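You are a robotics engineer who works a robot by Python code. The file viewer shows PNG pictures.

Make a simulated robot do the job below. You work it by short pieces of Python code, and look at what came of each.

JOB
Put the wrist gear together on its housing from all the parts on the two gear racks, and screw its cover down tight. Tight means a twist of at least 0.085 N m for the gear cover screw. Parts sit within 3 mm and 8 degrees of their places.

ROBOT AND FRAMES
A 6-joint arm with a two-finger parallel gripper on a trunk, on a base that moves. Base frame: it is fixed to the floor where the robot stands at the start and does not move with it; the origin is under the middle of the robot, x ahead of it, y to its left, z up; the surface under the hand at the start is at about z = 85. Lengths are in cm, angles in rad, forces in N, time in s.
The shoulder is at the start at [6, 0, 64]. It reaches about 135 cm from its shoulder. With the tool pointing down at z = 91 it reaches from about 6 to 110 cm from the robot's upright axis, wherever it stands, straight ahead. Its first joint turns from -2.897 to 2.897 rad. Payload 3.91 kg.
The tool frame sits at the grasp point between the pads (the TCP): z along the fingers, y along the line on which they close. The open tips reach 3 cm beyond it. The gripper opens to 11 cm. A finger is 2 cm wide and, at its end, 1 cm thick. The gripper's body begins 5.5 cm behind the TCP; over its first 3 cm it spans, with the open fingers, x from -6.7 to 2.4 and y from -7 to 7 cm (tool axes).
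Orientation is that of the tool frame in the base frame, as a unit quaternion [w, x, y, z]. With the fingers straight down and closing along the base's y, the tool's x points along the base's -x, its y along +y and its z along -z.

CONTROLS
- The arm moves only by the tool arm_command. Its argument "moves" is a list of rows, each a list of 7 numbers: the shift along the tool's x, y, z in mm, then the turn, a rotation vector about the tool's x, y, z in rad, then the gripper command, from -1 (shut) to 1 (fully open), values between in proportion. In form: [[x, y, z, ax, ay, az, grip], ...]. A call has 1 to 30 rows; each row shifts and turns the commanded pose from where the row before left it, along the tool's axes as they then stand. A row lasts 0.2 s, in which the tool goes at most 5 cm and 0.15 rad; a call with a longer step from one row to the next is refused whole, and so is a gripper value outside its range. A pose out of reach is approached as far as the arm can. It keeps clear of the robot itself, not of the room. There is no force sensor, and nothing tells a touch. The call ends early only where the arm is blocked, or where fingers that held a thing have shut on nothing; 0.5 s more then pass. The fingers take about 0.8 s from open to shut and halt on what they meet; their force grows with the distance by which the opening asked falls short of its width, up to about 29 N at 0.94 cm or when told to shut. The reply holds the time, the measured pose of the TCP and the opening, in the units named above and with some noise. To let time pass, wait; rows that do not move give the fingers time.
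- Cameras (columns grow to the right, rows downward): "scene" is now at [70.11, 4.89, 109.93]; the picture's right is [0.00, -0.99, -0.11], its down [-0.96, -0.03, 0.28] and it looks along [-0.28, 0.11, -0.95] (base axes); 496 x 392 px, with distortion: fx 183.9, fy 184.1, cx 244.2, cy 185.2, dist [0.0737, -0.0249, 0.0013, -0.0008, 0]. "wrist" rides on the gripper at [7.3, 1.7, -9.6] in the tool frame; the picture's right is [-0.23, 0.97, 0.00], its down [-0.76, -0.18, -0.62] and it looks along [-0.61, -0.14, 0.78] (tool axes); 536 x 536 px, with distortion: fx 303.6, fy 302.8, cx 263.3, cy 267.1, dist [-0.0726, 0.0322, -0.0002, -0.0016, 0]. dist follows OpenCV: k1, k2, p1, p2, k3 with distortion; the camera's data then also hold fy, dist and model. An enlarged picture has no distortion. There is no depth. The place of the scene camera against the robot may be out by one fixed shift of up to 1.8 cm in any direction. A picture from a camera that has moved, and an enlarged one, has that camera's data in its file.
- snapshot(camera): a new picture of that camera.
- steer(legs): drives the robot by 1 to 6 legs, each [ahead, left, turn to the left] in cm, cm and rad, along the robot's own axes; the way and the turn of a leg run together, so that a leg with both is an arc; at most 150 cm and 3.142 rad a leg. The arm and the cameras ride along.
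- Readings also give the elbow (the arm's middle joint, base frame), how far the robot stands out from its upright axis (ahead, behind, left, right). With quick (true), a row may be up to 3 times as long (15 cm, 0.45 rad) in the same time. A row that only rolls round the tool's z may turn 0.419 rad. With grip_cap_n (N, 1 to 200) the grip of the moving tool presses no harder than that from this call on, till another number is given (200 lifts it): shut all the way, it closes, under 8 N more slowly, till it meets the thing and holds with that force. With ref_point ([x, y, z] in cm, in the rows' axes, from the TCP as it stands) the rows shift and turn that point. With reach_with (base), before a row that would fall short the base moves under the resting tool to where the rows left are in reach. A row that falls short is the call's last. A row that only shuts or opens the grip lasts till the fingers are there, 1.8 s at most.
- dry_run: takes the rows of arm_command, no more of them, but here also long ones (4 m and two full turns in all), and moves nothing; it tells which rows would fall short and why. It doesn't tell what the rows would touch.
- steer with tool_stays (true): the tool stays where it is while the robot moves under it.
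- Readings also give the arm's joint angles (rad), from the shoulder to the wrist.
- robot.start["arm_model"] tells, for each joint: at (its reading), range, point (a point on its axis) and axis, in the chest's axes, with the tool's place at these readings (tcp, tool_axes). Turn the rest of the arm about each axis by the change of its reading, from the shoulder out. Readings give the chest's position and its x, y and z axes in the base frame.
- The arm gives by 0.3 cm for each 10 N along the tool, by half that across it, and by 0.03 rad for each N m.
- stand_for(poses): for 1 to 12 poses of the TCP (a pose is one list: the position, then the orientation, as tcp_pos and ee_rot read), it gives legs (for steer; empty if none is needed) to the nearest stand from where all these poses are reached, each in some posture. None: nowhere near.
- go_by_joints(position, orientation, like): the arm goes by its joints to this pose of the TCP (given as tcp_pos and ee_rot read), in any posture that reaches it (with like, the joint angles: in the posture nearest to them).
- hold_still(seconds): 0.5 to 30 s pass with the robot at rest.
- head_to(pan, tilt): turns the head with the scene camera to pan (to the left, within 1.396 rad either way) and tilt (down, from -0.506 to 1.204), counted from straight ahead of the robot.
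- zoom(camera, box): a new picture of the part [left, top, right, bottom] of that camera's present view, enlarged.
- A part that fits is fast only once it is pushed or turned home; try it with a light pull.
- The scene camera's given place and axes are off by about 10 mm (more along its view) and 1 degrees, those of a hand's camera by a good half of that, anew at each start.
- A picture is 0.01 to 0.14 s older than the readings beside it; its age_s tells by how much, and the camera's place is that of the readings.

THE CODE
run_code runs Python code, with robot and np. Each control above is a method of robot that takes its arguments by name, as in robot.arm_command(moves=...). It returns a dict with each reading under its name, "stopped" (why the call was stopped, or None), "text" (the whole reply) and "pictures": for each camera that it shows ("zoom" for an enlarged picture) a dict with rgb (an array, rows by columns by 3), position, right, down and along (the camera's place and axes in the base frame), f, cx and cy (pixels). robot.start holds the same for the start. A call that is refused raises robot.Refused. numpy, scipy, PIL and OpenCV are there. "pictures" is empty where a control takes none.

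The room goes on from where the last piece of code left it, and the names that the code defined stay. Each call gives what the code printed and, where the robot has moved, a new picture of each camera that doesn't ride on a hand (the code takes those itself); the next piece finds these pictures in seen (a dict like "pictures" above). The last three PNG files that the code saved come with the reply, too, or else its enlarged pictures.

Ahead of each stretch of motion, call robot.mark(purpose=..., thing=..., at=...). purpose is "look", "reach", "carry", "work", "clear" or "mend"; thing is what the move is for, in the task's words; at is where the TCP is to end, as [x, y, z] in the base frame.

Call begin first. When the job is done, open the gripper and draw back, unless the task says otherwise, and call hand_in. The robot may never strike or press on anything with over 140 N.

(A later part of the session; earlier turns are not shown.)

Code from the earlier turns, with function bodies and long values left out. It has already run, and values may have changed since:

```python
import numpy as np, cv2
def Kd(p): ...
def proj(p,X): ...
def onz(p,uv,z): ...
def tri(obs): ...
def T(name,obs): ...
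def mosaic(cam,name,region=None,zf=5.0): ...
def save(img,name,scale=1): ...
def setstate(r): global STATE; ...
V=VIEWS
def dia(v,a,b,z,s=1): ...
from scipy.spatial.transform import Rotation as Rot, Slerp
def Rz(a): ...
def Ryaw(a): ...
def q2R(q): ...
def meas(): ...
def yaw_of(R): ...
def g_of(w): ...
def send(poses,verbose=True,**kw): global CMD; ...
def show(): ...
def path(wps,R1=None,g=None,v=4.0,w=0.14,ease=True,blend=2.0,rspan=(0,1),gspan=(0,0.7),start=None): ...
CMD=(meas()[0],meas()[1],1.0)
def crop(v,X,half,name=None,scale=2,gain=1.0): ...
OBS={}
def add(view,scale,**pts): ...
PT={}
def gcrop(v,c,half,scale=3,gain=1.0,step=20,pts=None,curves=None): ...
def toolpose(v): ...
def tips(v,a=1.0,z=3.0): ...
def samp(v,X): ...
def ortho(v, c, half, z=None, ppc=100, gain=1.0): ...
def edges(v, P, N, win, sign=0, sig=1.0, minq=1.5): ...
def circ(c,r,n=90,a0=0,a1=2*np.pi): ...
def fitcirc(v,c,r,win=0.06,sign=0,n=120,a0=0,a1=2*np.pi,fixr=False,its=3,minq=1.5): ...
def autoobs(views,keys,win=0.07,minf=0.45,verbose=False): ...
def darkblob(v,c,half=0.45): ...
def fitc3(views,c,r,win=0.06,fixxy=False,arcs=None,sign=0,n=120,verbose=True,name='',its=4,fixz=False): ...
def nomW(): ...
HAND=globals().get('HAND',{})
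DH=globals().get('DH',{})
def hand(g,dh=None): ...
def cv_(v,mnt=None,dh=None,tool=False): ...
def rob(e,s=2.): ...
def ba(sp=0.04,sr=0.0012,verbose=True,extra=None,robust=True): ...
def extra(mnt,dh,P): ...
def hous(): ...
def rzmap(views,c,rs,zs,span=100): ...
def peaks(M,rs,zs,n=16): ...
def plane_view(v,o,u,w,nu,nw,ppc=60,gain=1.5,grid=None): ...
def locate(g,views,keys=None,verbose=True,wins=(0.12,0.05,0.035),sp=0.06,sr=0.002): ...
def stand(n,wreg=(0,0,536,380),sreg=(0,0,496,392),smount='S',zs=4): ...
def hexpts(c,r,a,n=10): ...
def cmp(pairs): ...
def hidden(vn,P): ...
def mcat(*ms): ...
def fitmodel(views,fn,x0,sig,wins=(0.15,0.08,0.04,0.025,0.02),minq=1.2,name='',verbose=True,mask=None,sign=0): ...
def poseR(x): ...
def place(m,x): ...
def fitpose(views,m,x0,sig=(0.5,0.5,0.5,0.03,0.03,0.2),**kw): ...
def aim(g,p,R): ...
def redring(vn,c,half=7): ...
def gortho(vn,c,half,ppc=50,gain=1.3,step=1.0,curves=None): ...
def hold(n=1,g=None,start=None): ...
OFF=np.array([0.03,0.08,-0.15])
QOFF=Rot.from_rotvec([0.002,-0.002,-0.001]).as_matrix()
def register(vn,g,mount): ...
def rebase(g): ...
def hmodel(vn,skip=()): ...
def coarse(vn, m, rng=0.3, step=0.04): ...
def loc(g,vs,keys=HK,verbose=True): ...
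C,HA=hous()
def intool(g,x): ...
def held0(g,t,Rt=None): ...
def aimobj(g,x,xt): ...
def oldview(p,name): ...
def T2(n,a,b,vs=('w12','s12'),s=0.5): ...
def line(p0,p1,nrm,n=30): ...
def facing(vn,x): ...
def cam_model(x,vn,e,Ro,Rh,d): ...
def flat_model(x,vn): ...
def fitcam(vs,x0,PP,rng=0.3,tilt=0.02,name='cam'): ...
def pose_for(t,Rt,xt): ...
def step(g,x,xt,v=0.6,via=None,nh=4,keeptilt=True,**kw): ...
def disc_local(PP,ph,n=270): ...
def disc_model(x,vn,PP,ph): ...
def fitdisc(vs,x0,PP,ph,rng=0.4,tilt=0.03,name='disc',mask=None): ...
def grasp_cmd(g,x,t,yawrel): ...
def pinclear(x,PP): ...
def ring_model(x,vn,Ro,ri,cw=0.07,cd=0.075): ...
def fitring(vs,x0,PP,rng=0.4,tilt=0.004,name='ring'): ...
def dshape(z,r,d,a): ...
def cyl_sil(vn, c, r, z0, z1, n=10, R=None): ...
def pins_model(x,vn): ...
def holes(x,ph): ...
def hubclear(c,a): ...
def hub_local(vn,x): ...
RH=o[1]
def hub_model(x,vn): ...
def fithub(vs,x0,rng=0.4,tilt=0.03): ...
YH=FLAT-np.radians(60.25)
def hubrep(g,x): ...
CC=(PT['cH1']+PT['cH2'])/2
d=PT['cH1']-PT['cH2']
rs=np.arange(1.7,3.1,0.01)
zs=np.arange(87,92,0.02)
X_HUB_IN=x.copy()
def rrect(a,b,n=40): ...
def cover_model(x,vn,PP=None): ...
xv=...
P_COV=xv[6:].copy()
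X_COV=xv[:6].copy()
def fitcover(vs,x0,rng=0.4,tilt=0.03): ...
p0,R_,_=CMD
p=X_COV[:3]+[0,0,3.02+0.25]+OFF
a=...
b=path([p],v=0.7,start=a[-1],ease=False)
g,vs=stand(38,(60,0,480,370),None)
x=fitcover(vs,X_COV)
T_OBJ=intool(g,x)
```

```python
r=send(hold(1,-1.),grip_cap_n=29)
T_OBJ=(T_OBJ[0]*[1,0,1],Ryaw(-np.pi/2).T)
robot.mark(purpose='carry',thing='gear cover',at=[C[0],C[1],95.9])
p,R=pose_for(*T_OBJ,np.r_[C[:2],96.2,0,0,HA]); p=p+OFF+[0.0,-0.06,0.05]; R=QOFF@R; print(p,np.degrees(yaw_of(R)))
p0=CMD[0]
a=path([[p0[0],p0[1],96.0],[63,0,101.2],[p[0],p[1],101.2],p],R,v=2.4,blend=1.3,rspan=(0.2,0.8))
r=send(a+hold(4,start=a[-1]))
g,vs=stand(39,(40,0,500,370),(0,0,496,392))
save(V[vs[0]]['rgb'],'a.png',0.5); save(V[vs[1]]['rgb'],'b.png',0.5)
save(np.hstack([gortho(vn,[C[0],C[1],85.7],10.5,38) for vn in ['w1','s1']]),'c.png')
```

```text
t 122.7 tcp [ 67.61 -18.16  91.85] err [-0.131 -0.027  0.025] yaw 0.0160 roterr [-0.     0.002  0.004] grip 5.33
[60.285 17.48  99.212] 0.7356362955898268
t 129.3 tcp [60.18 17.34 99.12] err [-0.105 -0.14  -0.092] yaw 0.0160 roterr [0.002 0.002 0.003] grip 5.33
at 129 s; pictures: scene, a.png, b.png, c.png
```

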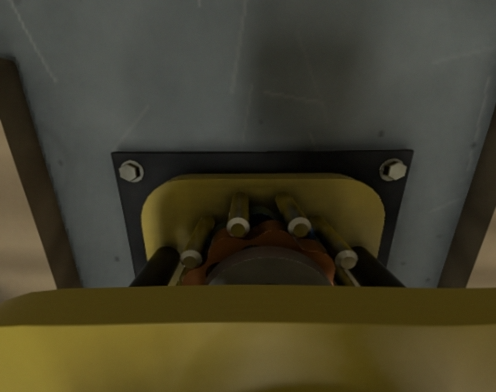

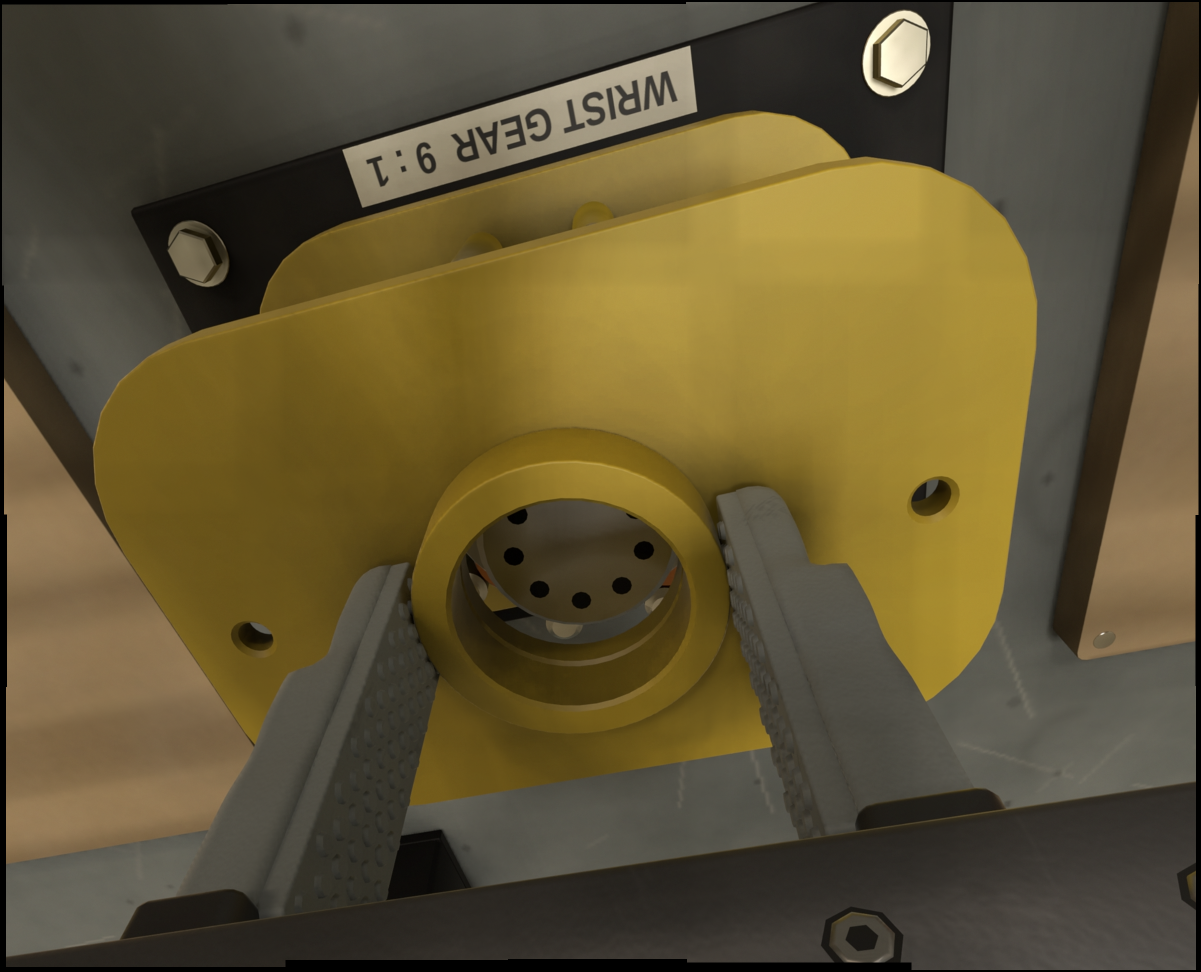

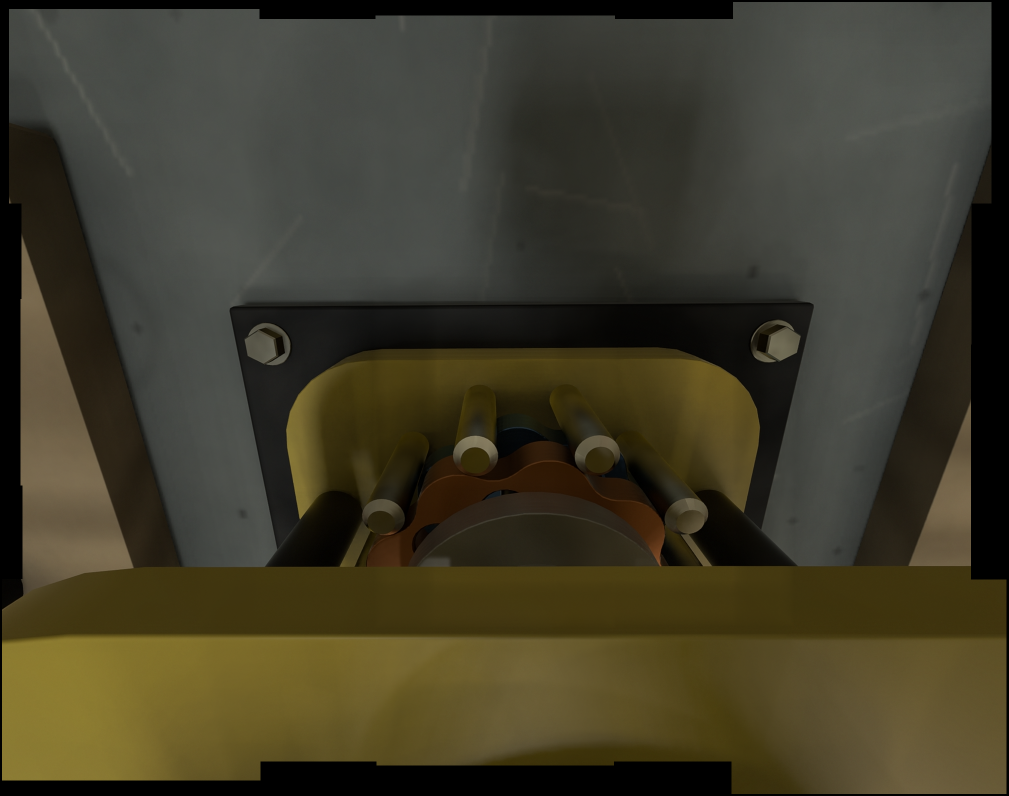

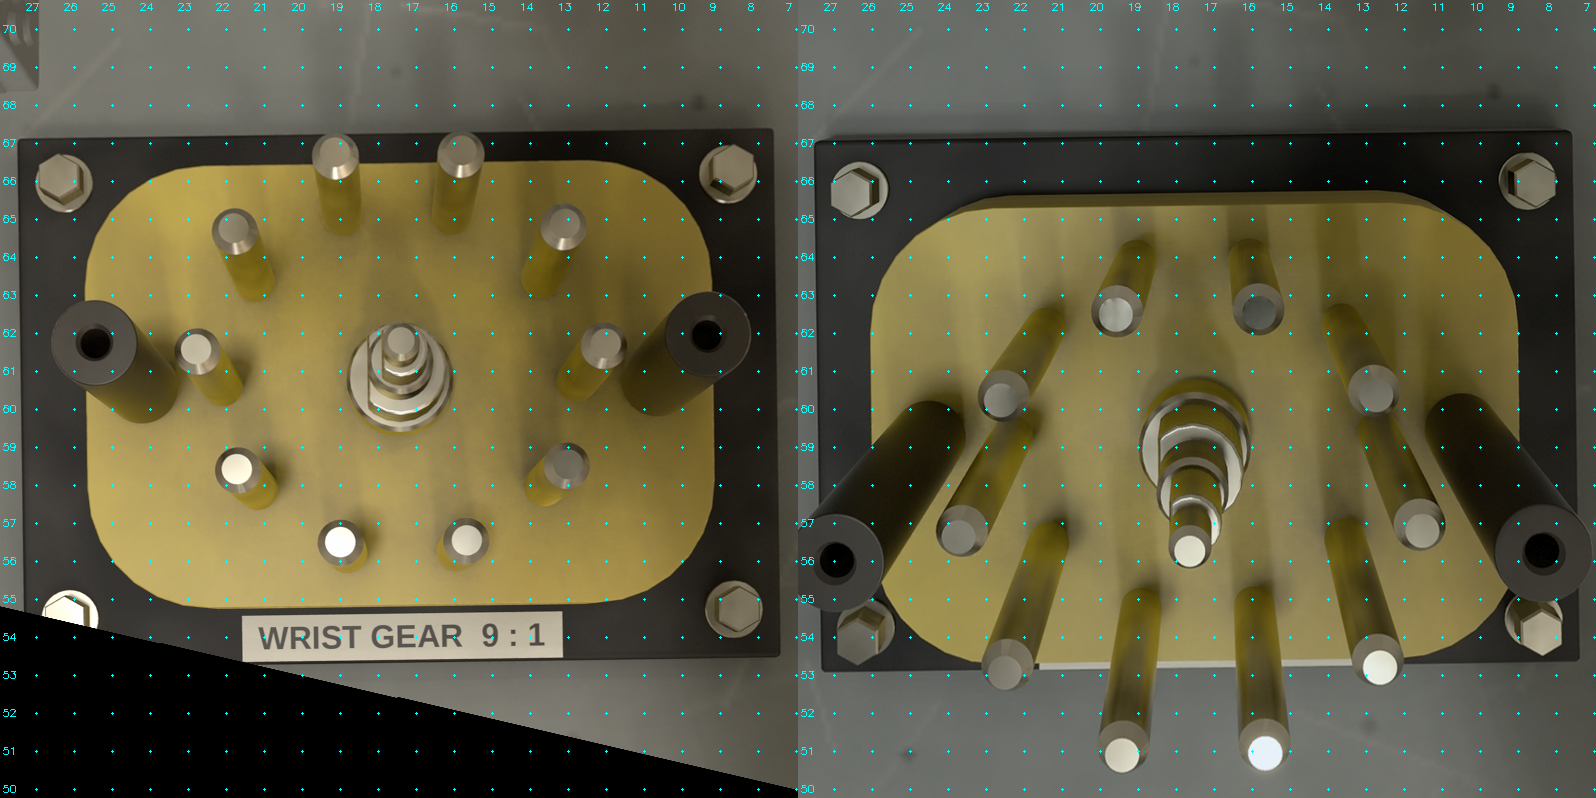

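```python
def rect(x):
    a,b=x[3],x[4]; m=mcat(line([-a*.95,b,0],[a*.95,b,0],[0,1,0],40),line([-a*.95,-b,0],[a*.95,-b,0],[0,-1,0],40),line([a,-b*.8,0],[a,b*.8,0],[1,0,0],20),line([-a,-b*.8,0],[-a,b*.8,0],[-1,0,0],20))
    return place(m,np.r_[x[:3],0,0,HA])
XL=fitmodel(['w1','w7','w35','w36','w31','w19'],lambda x,vn:rect(x),[54.0,17.37,86.0,4.18,0.6],[.3]*5,wins=(0.1,0.06,0.03,0.02),name='label',sign=-1)
def washers(x):
    return mcat(*[circ(np.r_[C[:2],x[0]]+Rz(HA)@[sx*x[1],sy*x[2],0],x[3],40) for sx in(1,-1) for sy in(1,-1)])
XW=fitmodel(['w1','s1','w7','s7','w0','sM','s35'],lambda x,vn:washers(x),[86.1,8.65,5.66,0.74],[.3]*4,wins=(0.1,0.06,0.03,0.02),name='washers',sign=-1)
def marks(x): return place(mcat(*[circ([1.2926*np.cos(k*2*np.pi/9),1.2926*np.sin(k*2*np.pi/9),0],RH,24) for k in range(9)]),x)
def loc2(g,vs,models,wins=(0.15,0.08,0.04,0.025,0.02),init=True,verbose=True):
    # fit the hand pose to fixed world edge models
    if init: DH[g]=np.zeros(6); DH[g][:3]=-coarse(vs[0],models[vs[0]])
    p,R=hand(g)
    def fn(y,vn):
        Q=Rot.from_rotvec(y[3:]).as_matrix(); P,N=models[vn]; return (P-p)@Q.T+p+y[:3],N@Q.T
    y=fitmodel(vs,fn,np.zeros(6),[.3,.3,.3,.006,.006,.006],wins=wins,name='world',verbose=verbose)
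    Q=Rot.from_rotvec(y[3:]).as_matrix(); p2=p-Q.T@y[:3]; R2=Q.T@R
    DH[g]=np.r_[p2-HAND[g][0],Rot.from_matrix(R2@HAND[g][1].T).as_rotvec()]
    if verbose: print(g,'dh',DH[g][:3],DH[g][3:]*1e3)
pinsfar=mcat(*[circ(PT['p%d'%i],0.325,24) for i in (6,7,8,9)])
loc2(g,vs,{vs[0]:mcat(rect(XL),washers(XW)),vs[1]:mcat(washers(XW),pinsfar)})
xh=fitmodel(vs[:1],lambda y,vn:marks(y),X_HUB_IN,[.2,.2,.01,.002,.002,.05],wins=(0.08,0.04,0.02),name='hub'); print(xh[:3]-C)
x=fitcover(vs[:1],held0(g,*T_OBJ),0.1); print(intool(g,x)[0],x[:3]-C,np.degrees(x[5]-HA))
```

```text
label [54.0122, 17.3734, 85.9729, 4.1767, 0.6012] sd [0.0007, 0.0012, 0.0068, 0.0025, 0.0007] inl {'w1': '120/120', 'w7': '28/120', 'w35': '90/120', 'w36': '84/120', 'w31': '79/120', 'w19': '59/120'}
washers [86.0177, 8.6425, 5.6661, 0.7409] sd [0.0021, 0.0012, 0.001, 0.0007] inl {'w1': '96/160', 's1': '79/160', 'w7': '61/160', 's7': '39/160', 'w0': '63/160', 'sM': '88/160', 's35': '28/160'}
world [-0.0564, 0.0796, 0.153, -0.0035, -0.0043, -0.0019] sd [0.005, 0.0063, 0.0034, 0.0004, 0.0004, 0.0002] inl {'w39': '164/240', 's39': '114/256'}
g39 dh [ 0.036 -0.059 -0.154] [3.517 4.328 1.905]
hub [60.2661, 17.4792, 94.9539, -0.0035, -0.0008, 0.5335] sd [0.0048, 0.0019, 0.0085, 0.0019, 0.0018, 0.0014] inl {'w39': '139/216'}
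[0.003 0.019 3.656]
cover [60.2886, 17.357, 96.0699, -0.0018, 0.0045, 1.5814] sd [0.0023, 0.0014, 0.003, 0.0005, 0.0006, 0.0005] inl {'w39': '264/386'}
[-0.011  0.004  3.139] [ 0.025 -0.103  4.772] -0.1833374965819393
at 129 s; pictures: none, as the robot has not moved
```

```python
r=step(g,x,np.r_[C[0],C[1]+0.015,93.05,0,0.001,HA],via=2.9,v=0.5,keeptilt=False)
g,vs=stand(40,(40,0,500,370),(0,60,496,392))
loc2(g,vs,{vs[0]:mcat(rect(XL),washers(XW)),vs[1]:mcat(washers(XW))})
xh=fitmodel(vs[:1],lambda y,vn:marks(y),X_HUB_IN,[.2,.2,.2,.002,.002,.05],wins=(0.08,0.04,0.02),name='hub'); print(xh[:3]-C)
x=fitcover(vs[:1],held0(g,*T_OBJ),0.1); print(intool(g,x)[0],x[:3]-C,np.degrees(x[5]-HA))
save(V[vs[0]]['rgb'],'a.png',0.4)
```

```text
t 131.8 tcp [60.33 17.45 96.22] err [ 0.081 -0.143  0.028] yaw 0.0160 roterr [-0.002 -0.002 -0.   ] grip 5.33
world [0.004, 0.0474, 0.0719, -0.0028, -0.0003, 0.0012] sd [0.0055, 0.0084, 0.0033, 0.0006, 0.0005, 0.0002] inl {'w40': '161/240', 's40': '48/160'}
g40 dh [ 0.016 -0.027 -0.072] [ 2.77   0.331 -1.206]
hub [60.287, 17.4861, 94.9668, -0.0026, -0.0004, 0.5325] sd [0.0068, 0.002, 0.0104, 0.0016, 0.0016, 0.001] inl {'w40': '216/216'}
[0.023 0.026 3.669]
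cover [60.274, 17.5149, 93.1174, -0.0017, -0.0001, 1.5827] sd [0.0015, 0.0021, 0.0032, 0.0005, 0.0007, 0.0004] inl {'w40': '201/386'}
[-0.029  0.014  3.153] [0.01  0.054 1.82 ] -0.1093343012343474
at 132 s; pictures: scene, a.png
```

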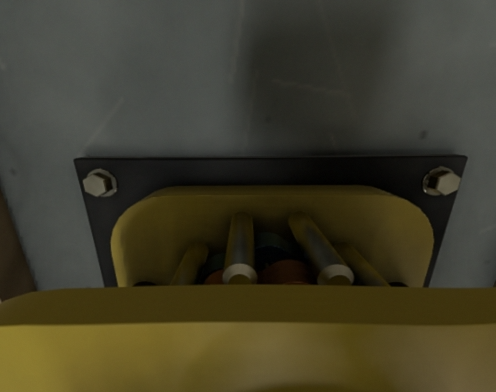

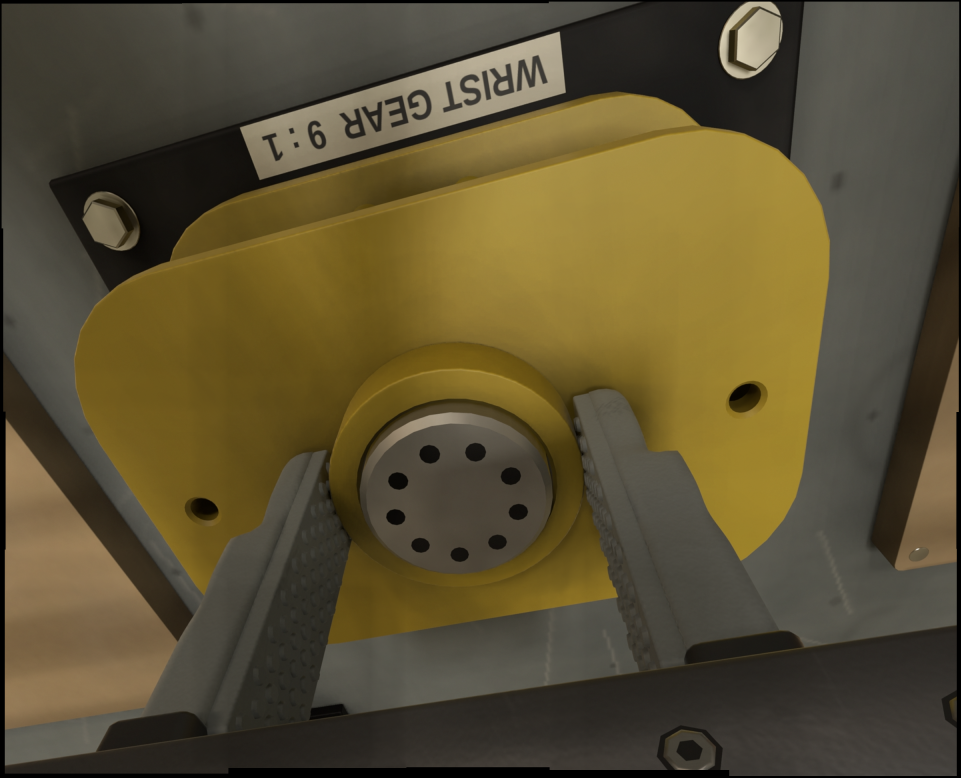

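```python
r=step(g,x,np.r_[C[0],C[1]+0.005,92.79-0.1,0,0.0,HA],via=0.35,v=0.15)
g,vs=stand(41,(40,0,500,370),(0,60,496,392))
WM=lambda vs:{vn:(mcat(rect(XL),washers(XW)) if vn[0]=='w' else washers(XW)) for vn in vs}
loc2(g,vs,WM(vs))
xh=fitmodel(vs[:1],lambda y,vn:marks(y),X_HUB_IN,[.2,.2,.2,.002,.002,.05],wins=(0.08,0.04,0.02),name='hub'); print(xh[:3]-C)
x=fitcover(vs[:1],held0(g,*T_OBJ),0.1); print(intool(g,x)[0],x[:3]-C,np.degrees(x[5]-HA))
def holeoff(x): return [np.round((x[:3]+poseR(x)@[s*6.355,0,0]-PT[k])[:2],3) for s,k in((1,'postL'),(-1,'postR'))]
print(holeoff(x))
save(np.hstack([gcrop(cv_(vs[0]),PT[k]+[0,0,0.8],80,4,1.8,100,curves=[circ(PT[k]+[0,0,0.79],0.41,40)[0]]) for k in ['postL','postR']]),'a.png')
```

```text
t 133.7 tcp [60.14 17.51 95.91] err [-0.099 -0.034  0.145] yaw 0.0160 roterr [ 0.    -0.    -0.002] grip 5.33
world [-0.0082, 0.0901, -0.0202, -0.0051, -0.0013, 0.003] sd [0.005, 0.0073, 0.003, 0.0005, 0.0005, 0.0002] inl {'w41': '157/240', 's41': '48/160'}
g41 dh [ 0.028 -0.07   0.02 ] [ 5.113  1.349 -3.04 ]
hub [60.287, 17.4535, 94.9679, -0.002, -0.0003, 0.5315] sd [0.007, 0.0019, 0.0104, 0.0016, 0.0016, 0.001] inl {'w41': '216/216'}
[ 0.023 -0.007  3.67 ]
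cover [60.2684, 17.4284, 92.7867, 0.0002, 0.0056, 1.5829] sd [0.0017, 0.0021, 0.0031, 0.0005, 0.0007, 0.0004] inl {'w41': '186/386'}
[-0.025  0.013  3.148] [ 0.005 -0.032  1.489] -0.09832147242652267
[array([ 0.016, -0.034]), array([-0.005, -0.029])]
at 134 s; pictures: scene, a.png
```

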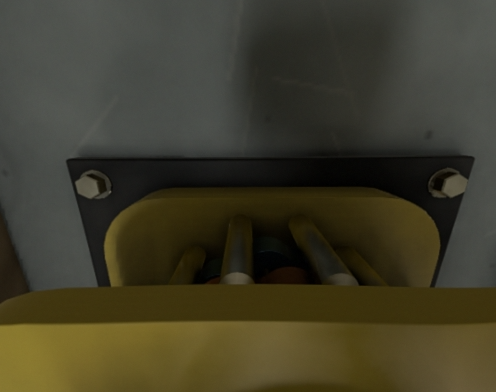

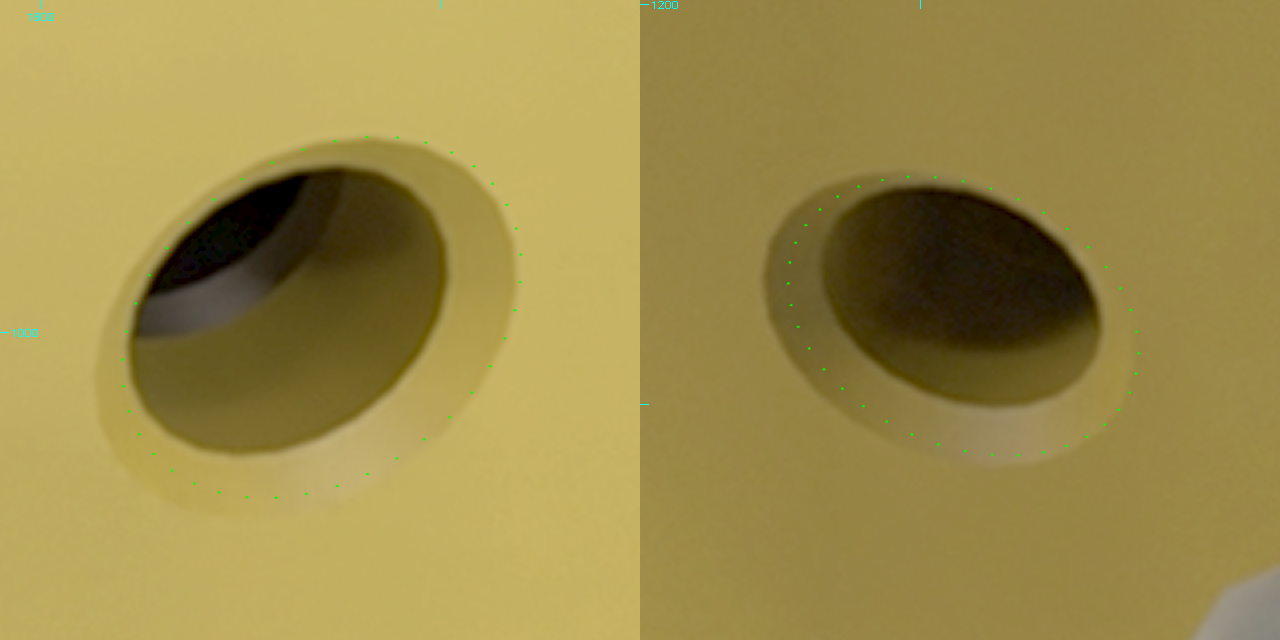

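```python
X_COV_IN=x.copy(); X_HUB_IN=xh.copy()
print(PT['sc1'],onz(cv_('sR'),OBS[('sR','sc2')][0],PT['sc1'][2]))
SC1=PT['sc1'].copy(); SC2=onz(cv_('sR'),OBS[('sR','sc2')][0],PT['sc1'][2])[0]
robot.mark(purpose='clear',thing='gear cover',at=[C[0],C[1],99.5])
p0,R_,_=CMD
r=send([(p0+[0,0.02,0.1],R_,g_of(6.1))]*3,verbose=False)
robot.mark(purpose='reach',thing='first gear cover screw',at=[SC1[0],SC1[1],90.5])
p=SC1+[0,0,3.02+2.6]+OFF
a=path([[p0[0],p0[1],100.2],[p[0],p[1],98.5],p],QOFF@Ryaw(np.radians(90)),g_of(2.2),v=3.0,blend=1.5,rspan=(0.12,0.9),gspan=(0.25,0.8))
r=send(a+hold(3,start=a[-1]))
g,vs=stand(42,(130,20,420,340),(120,230,380,392),zs=6)
save(V[vs[0]]['rgb'],'a.png',0.6); save(V[vs[1]]['rgb'],'b.png',0.7)
```

```text
[ 55.263 -16.379  87.931] [[ 55.327 -21.802  87.931]]
t 139.3 tcp [ 55.48 -16.37  93.21] err [ 0.187 -0.071 -0.191] yaw 1.5680 roterr [ 0.002  0.001 -0.002] grip 2.23
at 139 s; pictures: scene, a.png, b.png
```

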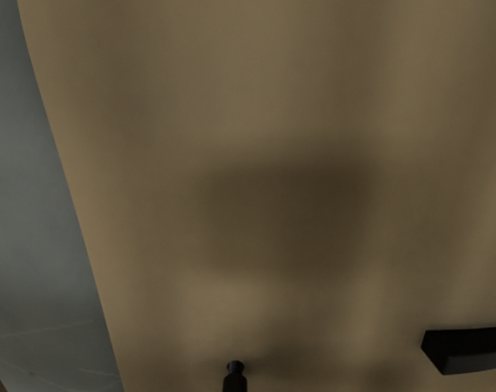

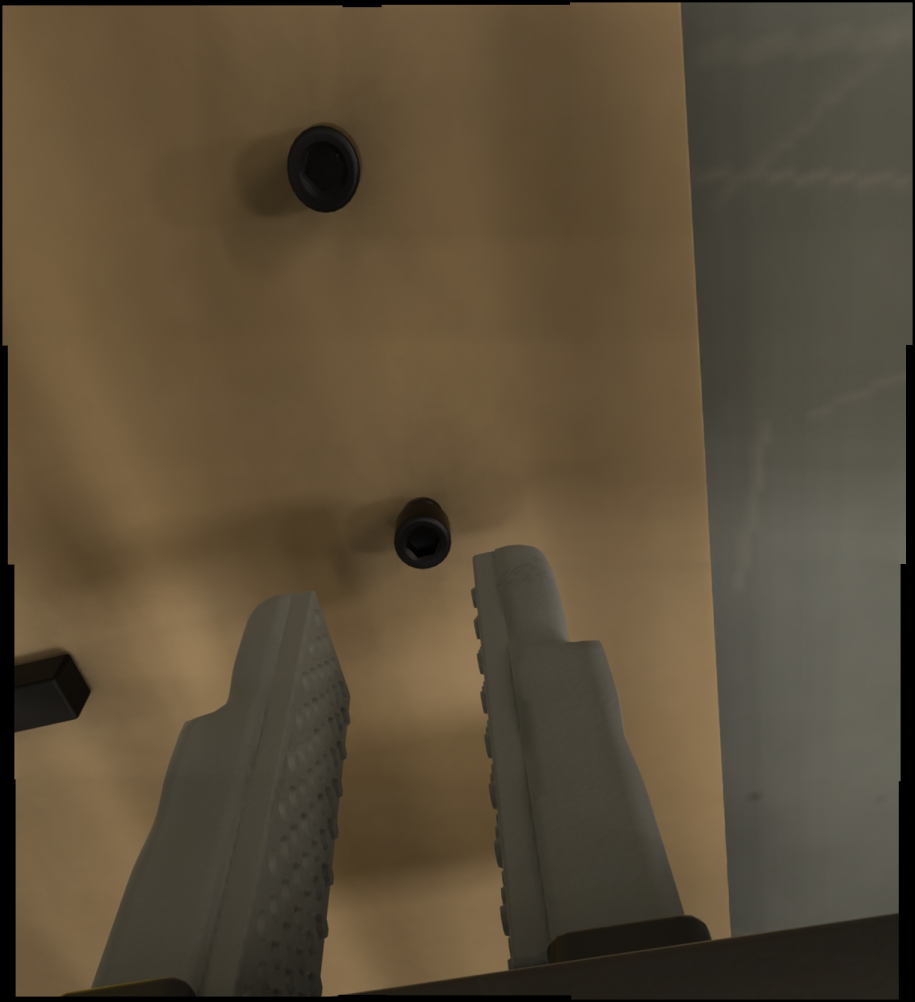

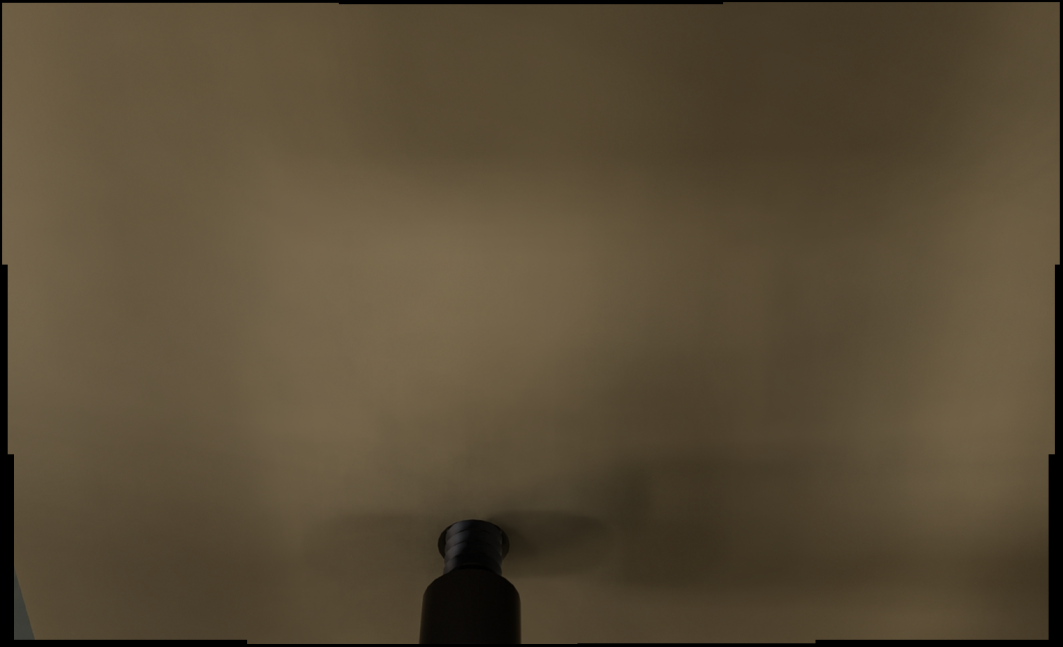

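```python
def head_model(x,vn,rh=0.495,hh=0.6,ch=0.06):
    # origin: centre of the head's top; silhouette only
    R=poseR(x); a=facing(vn,x)
    return mcat(place(circ([0,0,-ch],rh,40,a+np.pi-1.5,a+np.pi+1.5),x),place(circ([0,0,-hh],rh,40,a-1.5,a+1.5),x),cyl_sil(vn,x[:3],rh,-hh+0.03,-ch-0.03,10,R))
y=fitmodel(['w0','sM','sR'],lambda x,vn:head_model(np.r_[x[:3],0,0,0],vn,*x[3:]),np.r_[SC1,0.495,0.6],[.2]*5,wins=(0.08,0.05,0.03,0.02),name='head old',sign=1)
y0=np.r_[y[:3],0,0,0]; y0[:3]+=coarse(vs[0],head_model(y0,vs[0],*y[3:]),0.4,0.03)
y2=fitmodel(vs,lambda x,vn:head_model(np.r_[x[:3],0,0,0],vn,*x[3:]),np.r_[y0[:3],y[3:]],[.3]*5,wins=(0.15,0.08,0.05,0.03,0.02),name='head',sign=1)
m=lambda vn,y:head_model(np.r_[y[:3],0,0,0],vn,*y[3:])[0]
save(np.hstack([gcrop(cv_(vn),yy[:3]-[0,0,0.4],h,280/h,2.2,100,curves=[m(vn,yy)]) for vn,yy,h in [('w42',y2,80),('s42',y2,140),('sM',y,56)]]),'a.png')
```

```text
head old [55.2743, -16.3823, 88.0581, 0.4792, 0.6341] sd [0.0014, 0.0025, 0.0038, 0.0013, 0.0057] inl {'w0': '78/100', 'sM': '78/100', 'sR': '81/100'}
head [54.9748, -16.6274, 88.2405, 0.4764, 0.8436] sd [0.002, 0.0046, 0.0141, 0.0024, 0.0168] inl {'w42': '75/100', 's42': '12/100'}
at 139 s; pictures: a.png
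```

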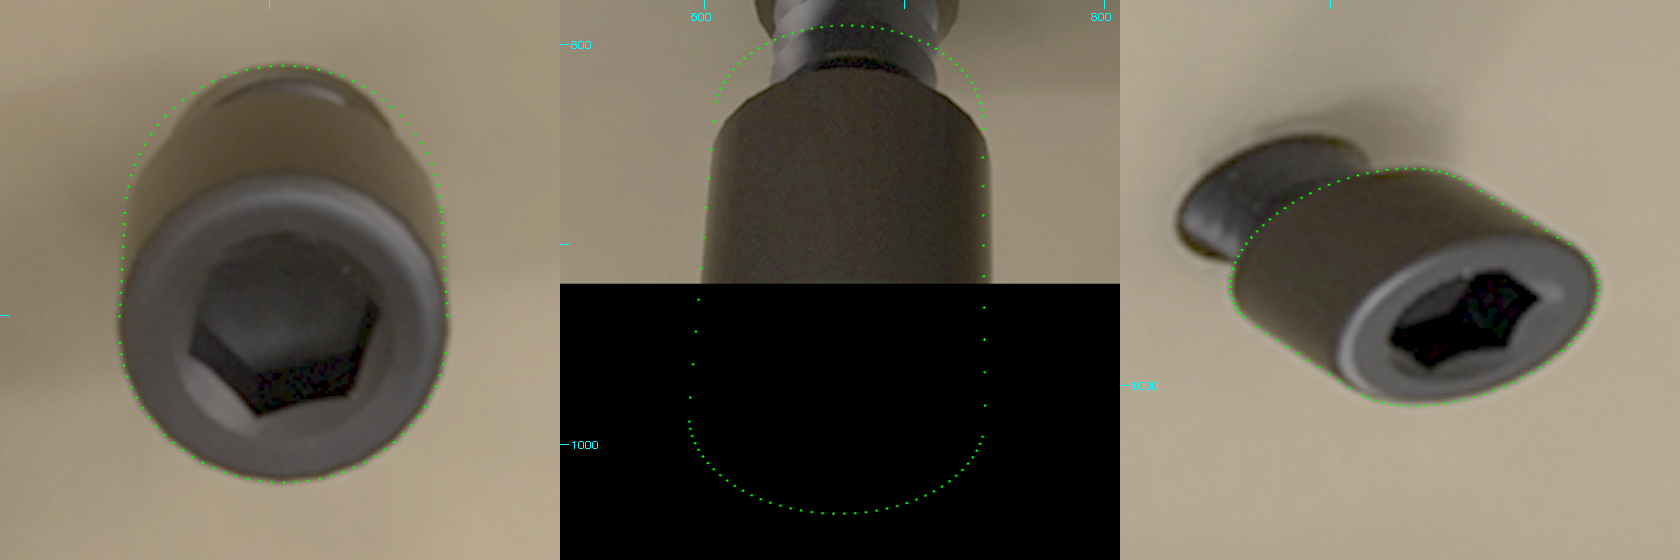

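```python
RHD,HHD=0.487,0.61
def head2(x,vn):
    R=poseR(x); a=facing(vn,x)
    ms=[place(circ([0,0,-0.06],RHD,40,a+np.pi-1.5,a+np.pi+1.5),x),cyl_sil(vn,x[:3],RHD,-HHD+0.03,-0.09,10,R)]
    if vn[0]=='s': ms.append(place(circ([0,0,-HHD],RHD,40,a-1.5,a+1.5),x))
    return mcat(*ms)
x=fitmodel(vs,head2,np.r_[y2[:3],0,0,0],[.3,.3,.3,.003,.003,.001],wins=(0.06,0.04,0.03,0.02),name='head',sign=1,minq=0.5); print(intool(g,x)[0])
XS1=x.copy()
p,R=aim(g,x[:3]+[0,0,3.02-0.48],Ryaw(np.radians(90)))
a=path([p+[0,0,1.0],p],R,v=0.9,blend=0.3); r=send(a+hold(3,start=a[-1]))
g,vs=stand(43,(210,190,340,300),None)
x0=XS1.copy(); x0[:3]+=coarse(vs[0],head2(x0,vs[0]),0.2,0.02)
x=fitmodel(vs,head2,x0,[.3,.3,.02,.003,.003,.001],wins=(0.05,0.03,0.02),name='head',sign=1,minq=0.5); T_OBJ=intool(g,x); print(T_OBJ[0])
save(gcrop(cv_(vs[0]),x[:3],250,1.6,2,100,curves=[head2(x,vs[0])[0]]),'a.png')
```

```text
head [54.9788, -16.6306, 88.2211, 0.0001, -0.0005, -0.0] sd [0.0027, 0.0027, 0.0033, 0.003, 0.0029, 0.001] inl {'w42': '46/60', 's42': '19/100'}
[0.251 0.284 5.33 ]
t 141.0 tcp [ 55.08 -16.48  90.44] err [ 0.071  0.071 -0.171] yaw 1.5680 roterr [ 0.002  0.001 -0.002] grip 2.23
head [55.0325, -16.7276, 88.2156, 0.0002, -0.0006, -0.0] sd [0.005, 0.0127, 0.0198, 0.003, 0.003, 0.001] inl {'w43': '42/60'}
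[ 0.097 -0.054  2.545]
at 141 s; pictures: scene, a.png
```

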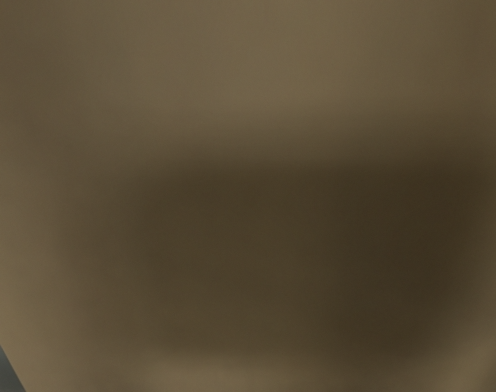

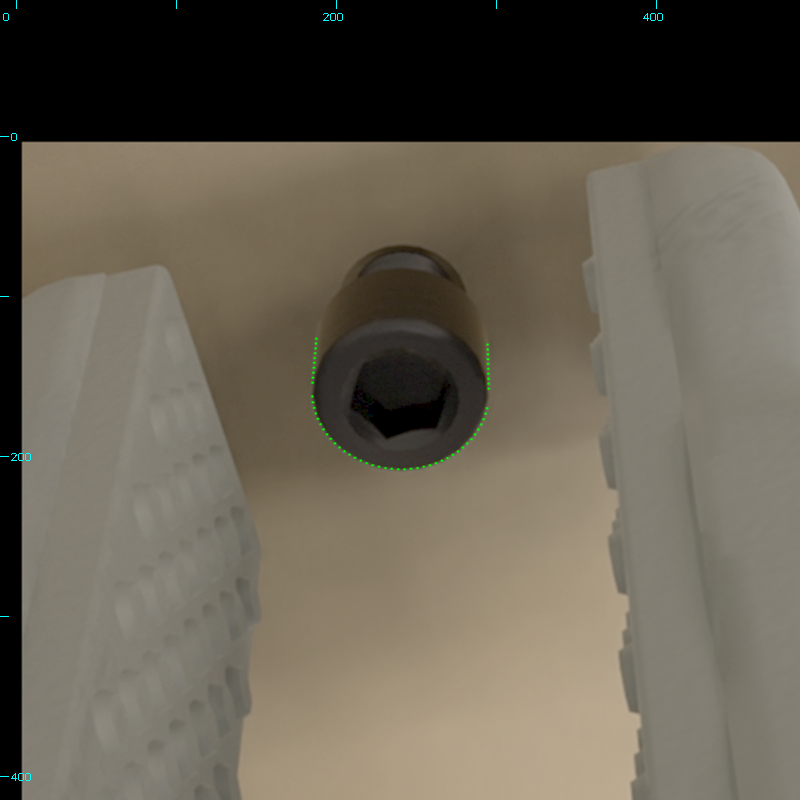

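```python
p=CMD[0]+CMD[1]@[0.08,-0.04,0]
r=send([(p,CMD[1],CMD[2])]*2+[(p,CMD[1],-1.)],grip_cap_n=29)
g,vs=stand(44,(210,190,340,300),None)
x0=held0(g,np.array([0.0,0,2.545])); x0[:3]+=coarse(vs[0],head2(x0,vs[0]),0.1,0.02)
def head3(x,vn):
    a=facing(vn,x); return mcat(head2(x,vn),place(circ([0,0,-0.05],RHD-0.005,30,a-1.4,a+1.4),x))
x=fitmodel(vs,head3,x0,[.3,.3,.01,.003,.003,.001],wins=(0.05,0.03,0.02),name='head',minq=0.5); T_OBJ=intool(g,x); print(T_OBJ[0])
im1=gcrop(cv_(vs[0]),x[:3],200,2,2,100,curves=[head3(x,vs[0])[0]])
HOLE=PT['postR']+[0,0,0.79]
robot.mark(purpose='carry',thing='first gear cover screw',at=[HOLE[0],HOLE[1],96.5])
p=np.r_[HOLE[:2],98.8]+OFF; p0=CMD[0]
a=path([p0+[0,0,2.6]],v=0.9,ease=False); b=path([[p0[0],p0[1],100],[p[0],p[1],100.5],p],QOFF@Ryaw(np.radians(172)),v=2.8,blend=2.0,rspan=(0.1,0.9),start=a[-1])
r=send(a+b+hold(4,start=b[-1])); print(r['text'])
g,vs=stand(45,(60,30,480,340),(0,100,496,392),zs=5)
save(im1,'a.png'); save(V[vs[0]]['rgb'],'b.png',0.55); save(V[vs[1]]['rgb'],'c.png',0.45)
```

```text
t 141.9 tcp [ 55.16 -16.63  90.43] err [ 0.111  0.001 -0.181] yaw 1.5680 roterr [ 0.004  0.002 -0.002] grip 0.9
head [55.0174, -16.6575, 88.2157, -0.0002, 0.0001, 0.0] sd [0.0058, 0.0065, 0.0099, 0.0029, 0.003, 0.001] inl {'w44': '25/28'}
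[-0.053  0.001  2.545]
t 147.3 tcp [60.3  11.24 98.6 ] err [-0.081  0.057 -0.05 ] yaw 3.0015 roterr [ 0.002 -0.     0.001] grip 0.9
time: 147.3
tcp_pos: [60.3, 11.24, 98.6]
ee_rot: [-0.002, 0.998, -0.07, 0.001]
grip_width: 0.9
joint angles: [-0.202, -0.072, 0.0, 1.801, 0.002, 1.405, -2.798]
elbow: [6.29, 0.49, 123.54]
joints allow a turn about the tool's z of: [5.76, -0.175]
robot x, y, heading: [-0.02, 0.09, 0.002]
stands out: [70.1, 30.5, 30.5, 30.5]
chest position: [6.14, 0.04, 63.86]
chest axes: [[1.0, 0.0, -0.0026], [0.0, 1.0, -0.0004], [0.0026, 0.0004, 1.0]]
head pan, tilt: [0.0, 0.288]
at 147 s; pictures: scene, a.png, b.png, c.png
```

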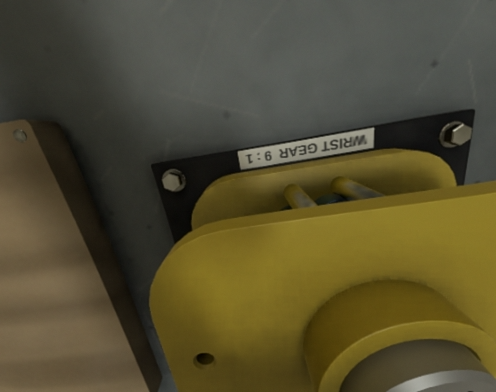

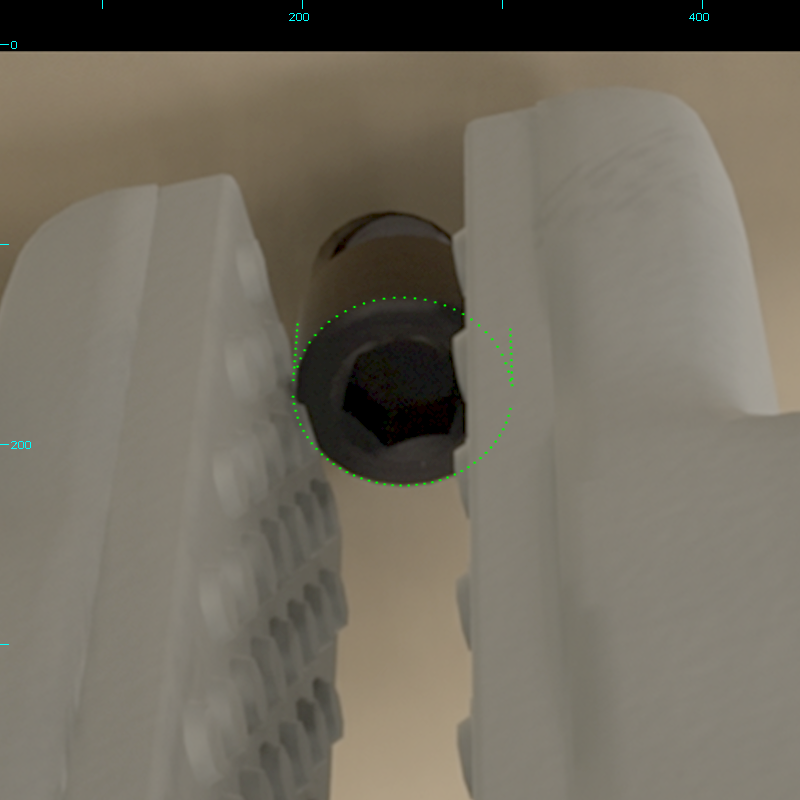

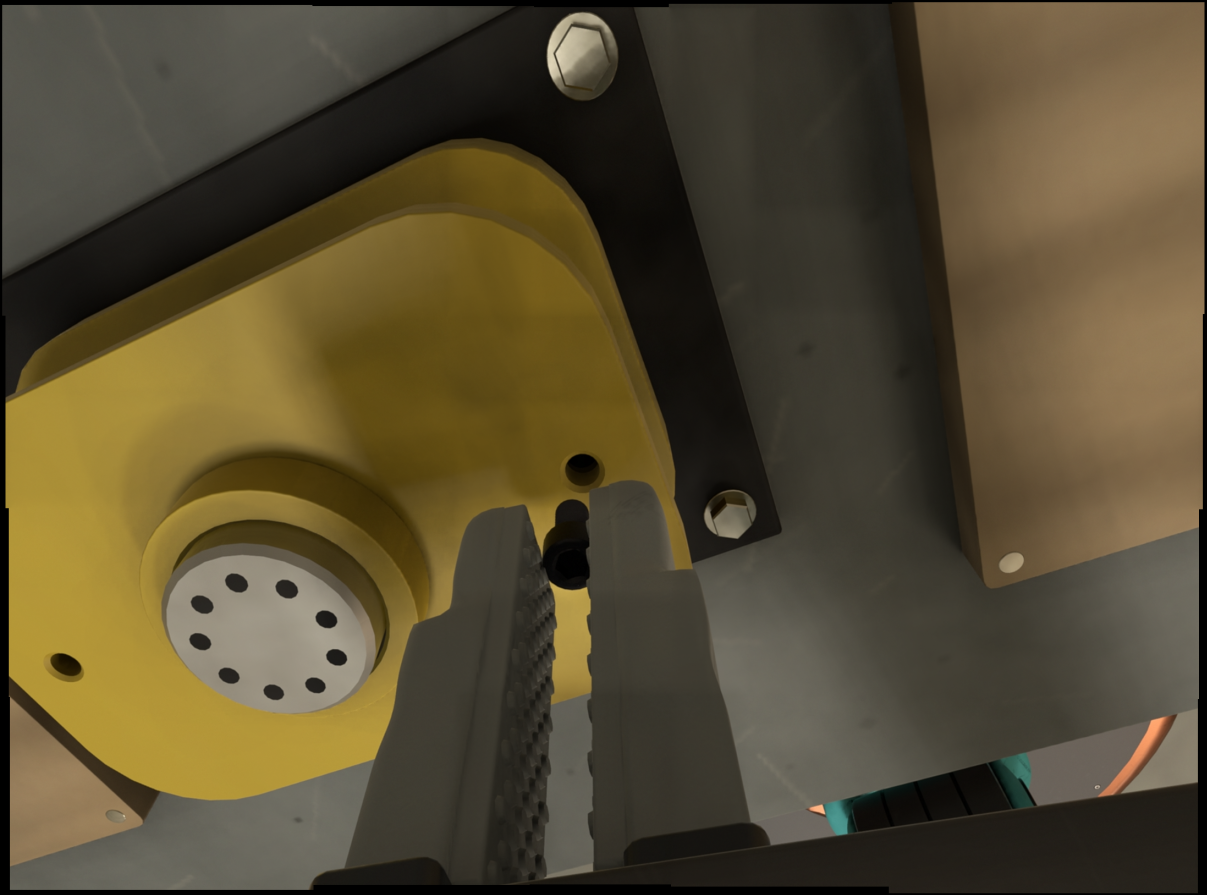

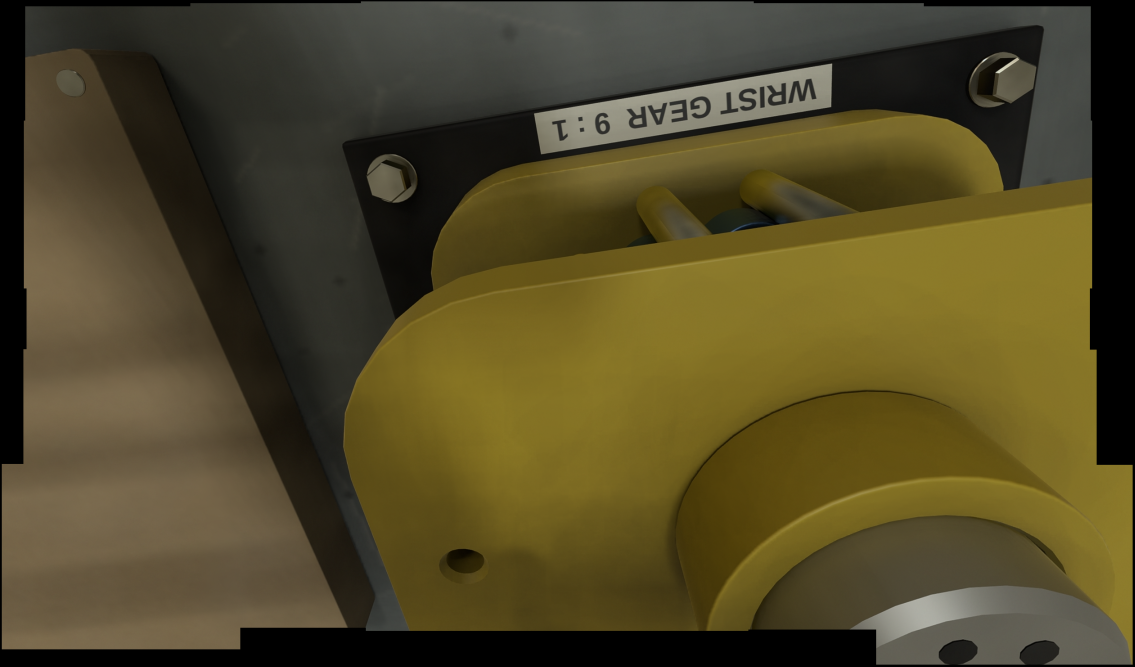

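```python
P_COV[4]=0.345
def WM(vs):
    return {vn:(mcat(rect(XL),washers(XW),marks(X_HUB_IN),cover_model(X_COV_IN,vn),circ(PT['rRN'],0.335,24)) if vn[0]=='w' else mcat(rect(XL),washers(XW))) for vn in vs}
loc2(g,vs[:1],WM(vs)); loc2(g,vs,WM(vs),init=False,wins=(0.08,0.04,0.025,0.02))
xh=fitmodel(vs[:1],lambda y,vn:marks(y),X_HUB_IN,[.2,.2,.01,.002,.002,.05],wins=(0.08,0.04,0.02),name='hub'); print(xh[:3]-C)
xcv=fitcover(vs,X_COV_IN,0.05); print(xcv[:3]-C,np.degrees(xcv[5]-HA),holeoff(xcv))
def screw_model(x,vn,L):
    a=facing(vn,x); R=poseR(x)
    return mcat(head3(x,vn),cyl_sil(vn,x[:3],0.285,-HHD-L+0.1,-HHD-0.5,8,R),place(circ([0,0,-HHD-L+0.06],0.28,24,a-1.4,a+1.4),x))
x0=held0(g,*T_OBJ)
y=fitmodel(vs[:1],lambda y,vn:screw_model(y[:6],vn,y[6]),np.r_[x0,1.6],[.05,.05,.005,.002,.002,.001,.5],wins=(0.12,0.05,0.03,0.02),name='screw',minq=0.5); print(intool(g,y[:6])[0],y[:3]-HOLE)
save(gcrop(cv_(vs[0]),y[:3]-[0,0,1.5],150,2.6,2,100,curves=[screw_model(y[:6],vs[0],y[6])[0],circ(HOLE,0.425,30)[0],circ(PT['postR']-[0,0,0.08],0.31,30)[0]]),'a.png')
```

```text
world [0.0959, -0.0846, 0.1617, -0.0037, 0.0012, 0.0023] sd [0.0037, 0.0034, 0.0029, 0.0003, 0.0004, 0.0003] inl {'w45': '383/791'}
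g45 dh [ 0.044  0.105 -0.162] [ 3.692 -1.151 -2.297]
world [-0.0046, -0.0003, 0.0047, -0.0004, -0.0006, -0.0005] sd [0.0023, 0.0023, 0.002, 0.0002, 0.0002, 0.0002] inl {'w45': '382/791', 's45': '160/280'}
g45 dh [ 0.049  0.106 -0.166] [ 4.104 -0.598 -1.809]
hub [60.2896, 17.4526, 94.9711, 0.0004, 0.0014, 0.532] sd [0.0042, 0.0058, 0.008, 0.0014, 0.0014, 0.0011] inl {'w45': '216/216'}
[ 0.026 -0.008  3.673]
cover [60.2709, 17.4136, 92.7578, 0.0012, 0.0033, 1.5819] sd [0.0017, 0.0016, 0.0021, 0.0004, 0.0008, 0.0005] inl {'w45': '166/353', 's45': '141/400'}
[ 0.007 -0.047  1.46 ] -0.159363910539973 [array([ 0.025, -0.049]), array([-0.01 , -0.044])]
screw [60.3459, 11.2284, 96.0883, 0.0042, -0.0011, 1.4294, 1.5355] sd [0.0043, 0.0059, 0.005, 0.0019, 0.002, 0.001, 0.0181] inl {'w45': '31/50'}
[-0.056 -0.001  2.545] [-0.005  0.125  3.304]
at 147 s; pictures: a.png
```

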